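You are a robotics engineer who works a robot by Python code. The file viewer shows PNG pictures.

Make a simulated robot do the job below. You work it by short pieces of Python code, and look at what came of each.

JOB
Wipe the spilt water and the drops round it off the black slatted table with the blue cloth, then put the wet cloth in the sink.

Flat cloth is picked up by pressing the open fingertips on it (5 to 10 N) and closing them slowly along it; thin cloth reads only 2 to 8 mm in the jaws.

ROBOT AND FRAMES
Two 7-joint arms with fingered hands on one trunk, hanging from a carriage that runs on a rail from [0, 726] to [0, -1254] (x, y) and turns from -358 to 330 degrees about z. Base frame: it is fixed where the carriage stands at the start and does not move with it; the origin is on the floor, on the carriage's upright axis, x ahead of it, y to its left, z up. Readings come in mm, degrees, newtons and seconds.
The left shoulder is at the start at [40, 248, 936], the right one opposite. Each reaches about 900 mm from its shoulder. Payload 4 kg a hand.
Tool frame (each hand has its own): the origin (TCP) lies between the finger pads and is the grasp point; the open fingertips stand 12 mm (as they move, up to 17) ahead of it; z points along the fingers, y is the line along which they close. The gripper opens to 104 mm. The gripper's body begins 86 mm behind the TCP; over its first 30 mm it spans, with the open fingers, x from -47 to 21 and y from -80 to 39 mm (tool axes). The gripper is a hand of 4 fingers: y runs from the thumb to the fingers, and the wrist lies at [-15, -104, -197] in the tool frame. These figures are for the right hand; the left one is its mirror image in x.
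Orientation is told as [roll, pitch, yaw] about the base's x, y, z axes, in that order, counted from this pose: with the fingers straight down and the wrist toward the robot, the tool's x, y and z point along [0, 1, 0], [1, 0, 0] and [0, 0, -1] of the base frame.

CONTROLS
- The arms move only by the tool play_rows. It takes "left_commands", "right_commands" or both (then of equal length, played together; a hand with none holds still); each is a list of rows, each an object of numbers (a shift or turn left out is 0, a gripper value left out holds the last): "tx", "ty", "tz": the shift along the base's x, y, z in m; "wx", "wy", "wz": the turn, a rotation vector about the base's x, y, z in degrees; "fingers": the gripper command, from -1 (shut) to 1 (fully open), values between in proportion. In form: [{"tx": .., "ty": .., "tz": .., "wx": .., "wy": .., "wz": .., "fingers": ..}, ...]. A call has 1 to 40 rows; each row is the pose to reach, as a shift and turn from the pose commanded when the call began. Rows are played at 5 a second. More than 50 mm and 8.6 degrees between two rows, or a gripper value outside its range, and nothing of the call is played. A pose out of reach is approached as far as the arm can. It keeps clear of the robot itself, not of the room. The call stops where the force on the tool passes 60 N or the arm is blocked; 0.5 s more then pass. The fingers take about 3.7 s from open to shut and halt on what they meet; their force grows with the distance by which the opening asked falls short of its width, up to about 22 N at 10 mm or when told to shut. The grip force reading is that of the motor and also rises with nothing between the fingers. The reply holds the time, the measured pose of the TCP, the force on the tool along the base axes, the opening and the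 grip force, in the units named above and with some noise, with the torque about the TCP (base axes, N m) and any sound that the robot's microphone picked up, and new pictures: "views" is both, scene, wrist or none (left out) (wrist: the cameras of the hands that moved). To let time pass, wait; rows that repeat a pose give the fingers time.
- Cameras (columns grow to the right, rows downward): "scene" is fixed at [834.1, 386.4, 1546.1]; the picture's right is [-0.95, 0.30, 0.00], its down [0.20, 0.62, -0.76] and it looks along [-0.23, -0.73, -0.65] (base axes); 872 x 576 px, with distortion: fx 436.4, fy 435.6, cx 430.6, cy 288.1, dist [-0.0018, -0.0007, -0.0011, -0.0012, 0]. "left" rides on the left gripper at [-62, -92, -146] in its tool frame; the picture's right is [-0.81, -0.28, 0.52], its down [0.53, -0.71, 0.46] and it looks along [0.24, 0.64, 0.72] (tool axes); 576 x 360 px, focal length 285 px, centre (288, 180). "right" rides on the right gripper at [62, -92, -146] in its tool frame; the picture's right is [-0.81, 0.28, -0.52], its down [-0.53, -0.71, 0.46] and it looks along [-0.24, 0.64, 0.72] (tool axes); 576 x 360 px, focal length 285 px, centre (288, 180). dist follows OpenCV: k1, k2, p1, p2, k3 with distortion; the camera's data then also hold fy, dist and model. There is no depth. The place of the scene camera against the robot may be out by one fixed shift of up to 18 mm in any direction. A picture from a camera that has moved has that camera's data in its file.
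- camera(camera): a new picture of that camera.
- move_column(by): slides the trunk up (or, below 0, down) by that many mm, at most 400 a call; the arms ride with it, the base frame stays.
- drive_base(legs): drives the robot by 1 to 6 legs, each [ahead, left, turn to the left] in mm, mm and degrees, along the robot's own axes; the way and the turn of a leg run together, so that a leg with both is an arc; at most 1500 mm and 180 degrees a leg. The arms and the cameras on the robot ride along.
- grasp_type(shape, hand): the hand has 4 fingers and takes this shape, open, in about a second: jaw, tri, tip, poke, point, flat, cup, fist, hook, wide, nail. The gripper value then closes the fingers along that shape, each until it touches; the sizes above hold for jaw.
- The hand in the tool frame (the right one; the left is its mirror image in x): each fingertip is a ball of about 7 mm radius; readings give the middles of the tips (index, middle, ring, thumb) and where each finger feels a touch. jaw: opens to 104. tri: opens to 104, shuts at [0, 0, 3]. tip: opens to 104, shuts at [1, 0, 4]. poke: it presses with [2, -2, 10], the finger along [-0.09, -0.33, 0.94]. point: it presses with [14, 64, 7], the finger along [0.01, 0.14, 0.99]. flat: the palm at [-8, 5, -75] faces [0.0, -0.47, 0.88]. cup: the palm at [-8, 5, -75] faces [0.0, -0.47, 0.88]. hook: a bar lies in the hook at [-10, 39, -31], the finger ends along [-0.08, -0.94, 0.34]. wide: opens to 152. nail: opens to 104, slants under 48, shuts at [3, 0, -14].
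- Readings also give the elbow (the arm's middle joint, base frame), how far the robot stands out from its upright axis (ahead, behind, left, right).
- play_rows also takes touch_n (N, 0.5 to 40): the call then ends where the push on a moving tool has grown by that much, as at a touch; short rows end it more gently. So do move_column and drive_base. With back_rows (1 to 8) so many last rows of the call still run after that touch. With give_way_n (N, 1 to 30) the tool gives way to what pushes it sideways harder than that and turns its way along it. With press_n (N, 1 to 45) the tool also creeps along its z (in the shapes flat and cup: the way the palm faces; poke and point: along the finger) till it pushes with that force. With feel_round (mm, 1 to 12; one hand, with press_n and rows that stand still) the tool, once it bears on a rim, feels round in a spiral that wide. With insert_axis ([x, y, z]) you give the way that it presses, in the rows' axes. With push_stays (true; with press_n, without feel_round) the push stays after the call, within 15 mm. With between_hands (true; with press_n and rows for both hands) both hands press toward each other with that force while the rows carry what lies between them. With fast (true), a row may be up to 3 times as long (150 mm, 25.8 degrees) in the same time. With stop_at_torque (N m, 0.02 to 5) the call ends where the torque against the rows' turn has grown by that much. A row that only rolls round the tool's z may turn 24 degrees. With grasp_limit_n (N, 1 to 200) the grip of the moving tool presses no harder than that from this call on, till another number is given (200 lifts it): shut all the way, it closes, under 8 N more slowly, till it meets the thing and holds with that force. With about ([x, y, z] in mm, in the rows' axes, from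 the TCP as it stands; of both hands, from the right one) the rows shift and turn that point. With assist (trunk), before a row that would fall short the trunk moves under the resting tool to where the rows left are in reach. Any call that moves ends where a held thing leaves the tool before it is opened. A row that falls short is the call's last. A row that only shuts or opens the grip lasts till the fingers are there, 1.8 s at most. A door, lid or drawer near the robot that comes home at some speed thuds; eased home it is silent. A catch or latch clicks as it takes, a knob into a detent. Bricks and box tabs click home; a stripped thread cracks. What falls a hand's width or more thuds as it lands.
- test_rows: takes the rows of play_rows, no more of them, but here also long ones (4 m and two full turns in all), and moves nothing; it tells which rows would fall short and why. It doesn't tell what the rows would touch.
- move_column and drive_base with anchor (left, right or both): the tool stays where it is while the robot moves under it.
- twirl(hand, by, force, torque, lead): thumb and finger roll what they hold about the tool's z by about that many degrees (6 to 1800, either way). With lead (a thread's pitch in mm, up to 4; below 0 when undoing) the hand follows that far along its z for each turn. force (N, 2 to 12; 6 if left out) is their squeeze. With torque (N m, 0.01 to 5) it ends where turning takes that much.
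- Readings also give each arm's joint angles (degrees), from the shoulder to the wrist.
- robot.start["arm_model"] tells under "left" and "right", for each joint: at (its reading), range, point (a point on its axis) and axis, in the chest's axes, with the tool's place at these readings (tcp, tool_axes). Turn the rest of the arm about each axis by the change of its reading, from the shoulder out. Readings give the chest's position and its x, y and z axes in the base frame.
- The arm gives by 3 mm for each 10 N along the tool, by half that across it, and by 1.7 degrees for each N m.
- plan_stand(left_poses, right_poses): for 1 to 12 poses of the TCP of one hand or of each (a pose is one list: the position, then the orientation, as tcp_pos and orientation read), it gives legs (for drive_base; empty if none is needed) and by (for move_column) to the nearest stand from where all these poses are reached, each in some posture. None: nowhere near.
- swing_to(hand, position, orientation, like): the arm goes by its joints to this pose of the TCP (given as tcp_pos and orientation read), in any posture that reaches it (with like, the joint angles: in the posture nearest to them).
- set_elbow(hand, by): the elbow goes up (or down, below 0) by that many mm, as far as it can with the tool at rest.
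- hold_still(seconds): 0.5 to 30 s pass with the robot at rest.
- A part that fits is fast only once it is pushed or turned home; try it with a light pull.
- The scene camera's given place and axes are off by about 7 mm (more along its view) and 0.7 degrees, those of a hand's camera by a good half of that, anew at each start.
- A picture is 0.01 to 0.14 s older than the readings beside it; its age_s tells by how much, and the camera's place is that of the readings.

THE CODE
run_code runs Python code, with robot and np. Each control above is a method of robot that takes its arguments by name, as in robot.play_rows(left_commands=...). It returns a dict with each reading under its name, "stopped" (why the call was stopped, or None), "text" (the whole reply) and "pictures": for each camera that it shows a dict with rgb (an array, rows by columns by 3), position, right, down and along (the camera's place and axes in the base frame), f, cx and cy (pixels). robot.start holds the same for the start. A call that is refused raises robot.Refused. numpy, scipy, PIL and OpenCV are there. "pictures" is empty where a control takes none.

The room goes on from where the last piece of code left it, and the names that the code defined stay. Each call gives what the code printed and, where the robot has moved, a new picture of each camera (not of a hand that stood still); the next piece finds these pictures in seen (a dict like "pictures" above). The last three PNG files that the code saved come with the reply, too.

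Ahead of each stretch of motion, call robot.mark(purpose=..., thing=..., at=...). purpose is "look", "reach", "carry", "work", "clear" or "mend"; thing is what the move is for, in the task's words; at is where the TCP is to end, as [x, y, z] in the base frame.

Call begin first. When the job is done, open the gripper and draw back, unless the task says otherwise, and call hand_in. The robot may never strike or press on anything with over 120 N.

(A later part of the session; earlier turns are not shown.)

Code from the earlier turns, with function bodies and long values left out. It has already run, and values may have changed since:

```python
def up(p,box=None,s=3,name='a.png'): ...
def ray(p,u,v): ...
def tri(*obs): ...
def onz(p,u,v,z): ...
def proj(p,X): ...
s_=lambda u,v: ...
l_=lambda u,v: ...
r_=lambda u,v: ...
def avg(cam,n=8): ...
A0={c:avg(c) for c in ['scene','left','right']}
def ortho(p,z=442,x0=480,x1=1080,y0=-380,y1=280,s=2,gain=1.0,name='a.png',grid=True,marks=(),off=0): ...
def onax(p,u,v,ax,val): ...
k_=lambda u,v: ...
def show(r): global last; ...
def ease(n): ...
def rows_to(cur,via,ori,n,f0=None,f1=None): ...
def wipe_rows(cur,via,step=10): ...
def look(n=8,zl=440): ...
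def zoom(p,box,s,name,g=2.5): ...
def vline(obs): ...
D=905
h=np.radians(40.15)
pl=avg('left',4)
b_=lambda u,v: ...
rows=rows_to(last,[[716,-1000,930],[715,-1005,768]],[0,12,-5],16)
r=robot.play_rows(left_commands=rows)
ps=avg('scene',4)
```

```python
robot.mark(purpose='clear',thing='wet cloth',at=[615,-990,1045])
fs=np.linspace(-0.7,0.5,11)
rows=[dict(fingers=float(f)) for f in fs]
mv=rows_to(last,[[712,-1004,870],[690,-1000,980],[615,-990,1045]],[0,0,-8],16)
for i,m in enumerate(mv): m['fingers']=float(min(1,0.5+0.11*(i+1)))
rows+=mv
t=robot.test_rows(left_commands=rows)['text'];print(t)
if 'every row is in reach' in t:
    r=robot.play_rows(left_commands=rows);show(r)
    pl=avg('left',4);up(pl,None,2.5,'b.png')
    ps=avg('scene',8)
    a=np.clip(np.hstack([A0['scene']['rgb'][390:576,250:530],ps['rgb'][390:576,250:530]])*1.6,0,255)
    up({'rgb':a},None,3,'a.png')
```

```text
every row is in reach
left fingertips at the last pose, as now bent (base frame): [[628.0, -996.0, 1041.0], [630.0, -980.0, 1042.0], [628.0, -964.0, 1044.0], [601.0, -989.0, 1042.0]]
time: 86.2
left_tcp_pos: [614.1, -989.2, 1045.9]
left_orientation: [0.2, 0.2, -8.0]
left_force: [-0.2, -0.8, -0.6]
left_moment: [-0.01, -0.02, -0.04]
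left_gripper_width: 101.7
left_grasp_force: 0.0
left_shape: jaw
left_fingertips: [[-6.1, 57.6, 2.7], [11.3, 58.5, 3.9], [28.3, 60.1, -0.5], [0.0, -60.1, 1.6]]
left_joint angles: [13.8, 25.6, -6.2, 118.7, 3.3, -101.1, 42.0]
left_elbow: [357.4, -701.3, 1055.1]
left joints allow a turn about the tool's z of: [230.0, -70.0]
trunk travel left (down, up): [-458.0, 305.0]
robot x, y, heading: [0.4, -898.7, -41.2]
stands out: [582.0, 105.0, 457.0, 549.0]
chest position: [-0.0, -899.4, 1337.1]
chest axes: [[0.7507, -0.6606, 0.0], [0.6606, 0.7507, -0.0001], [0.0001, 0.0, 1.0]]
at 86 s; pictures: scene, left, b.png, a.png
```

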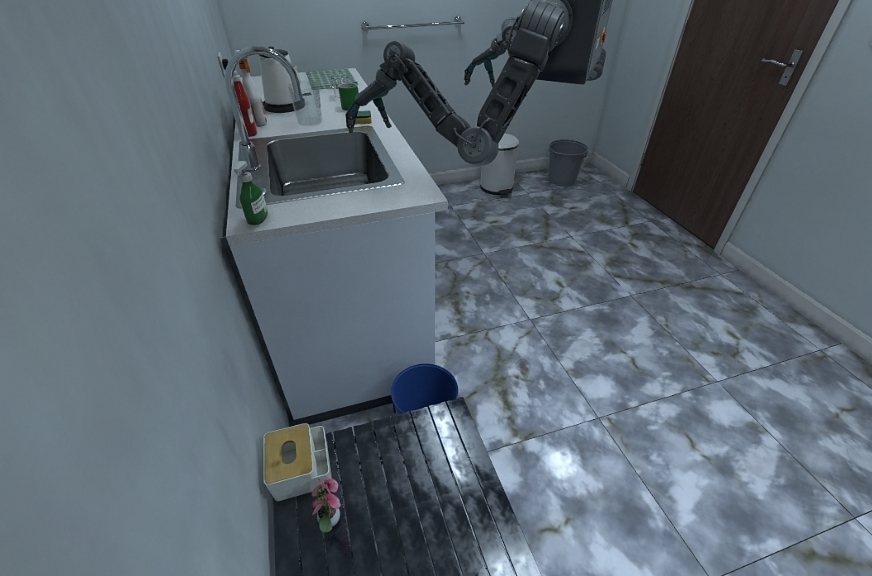

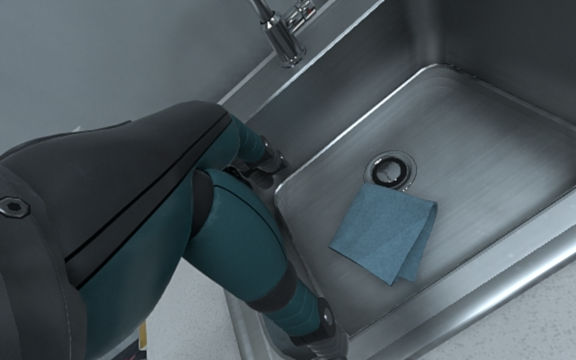

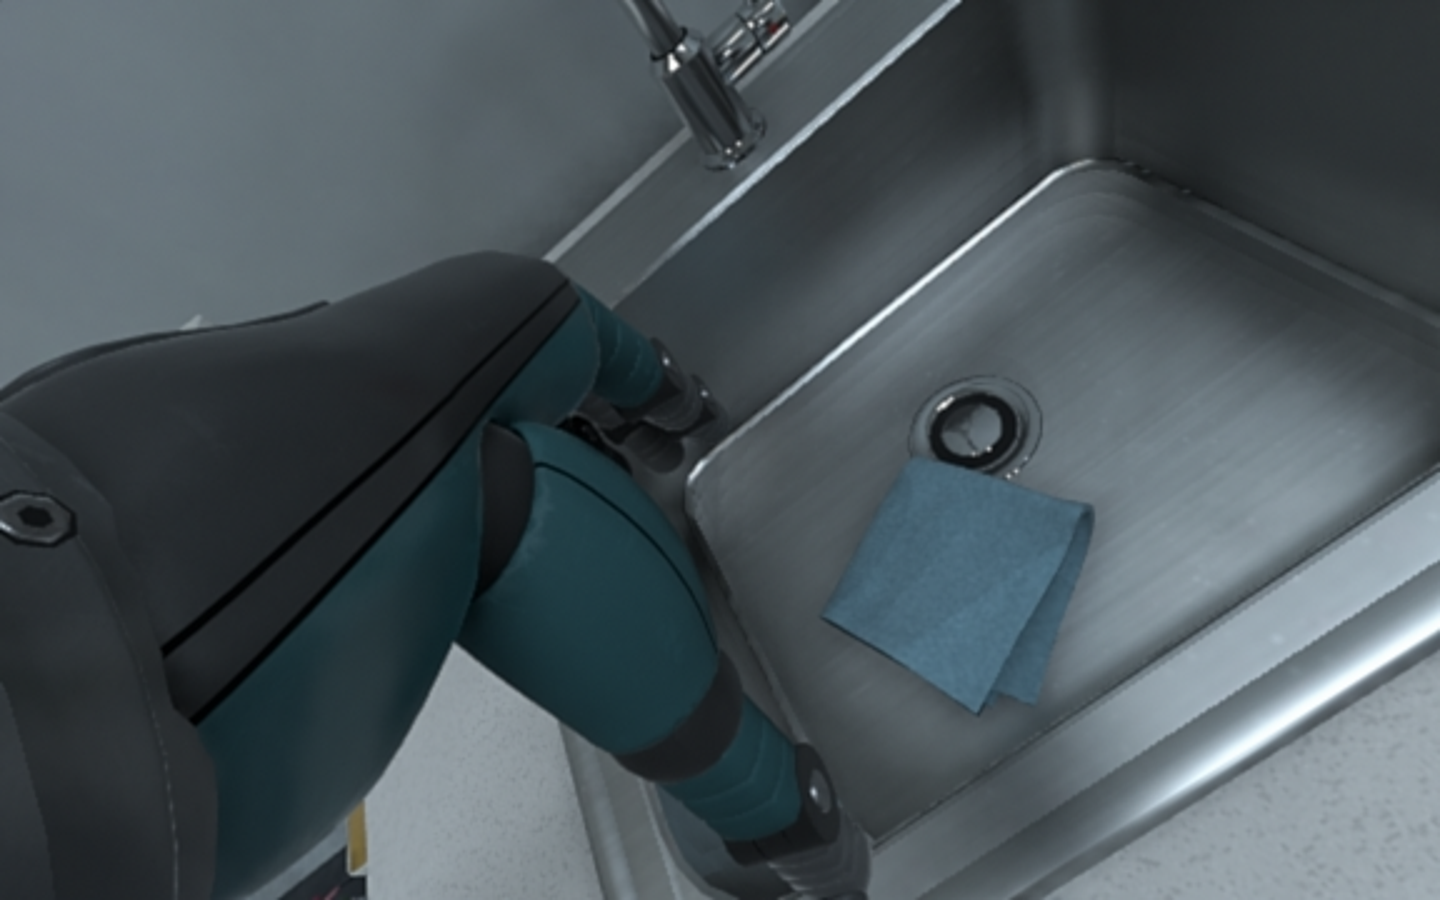

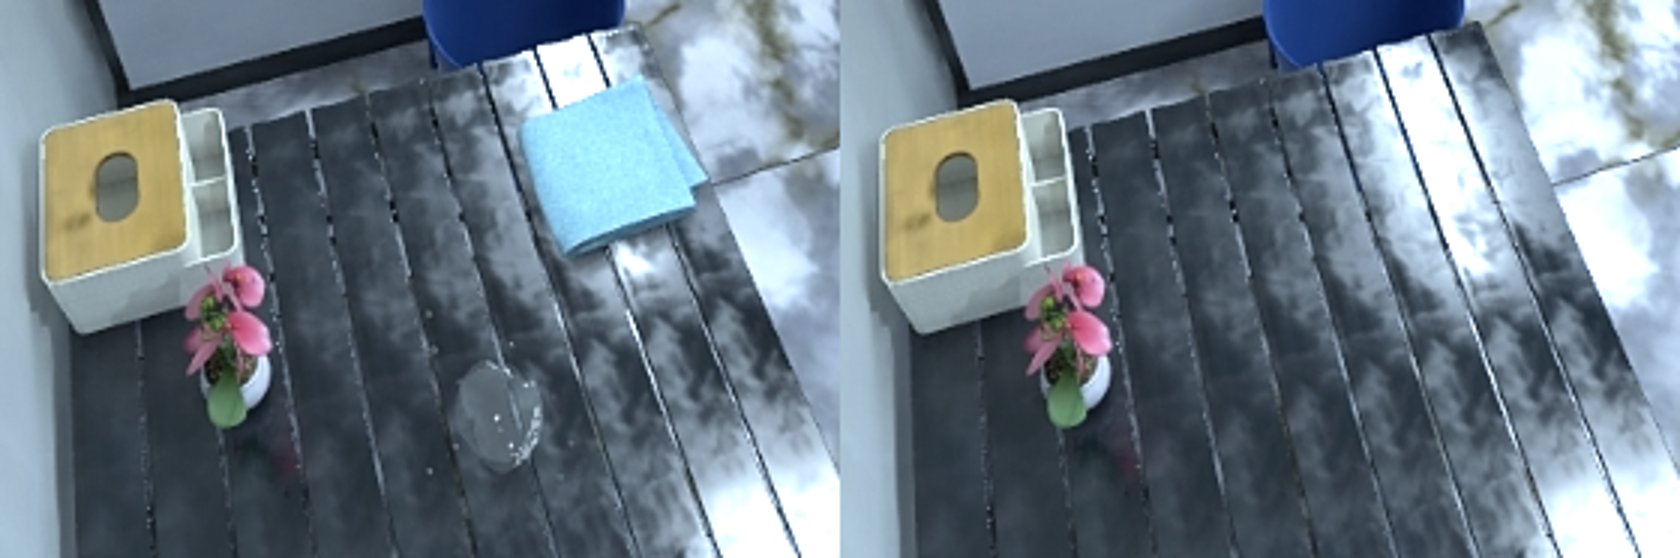

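Request:
hand_in()

```text
Handed in.
```

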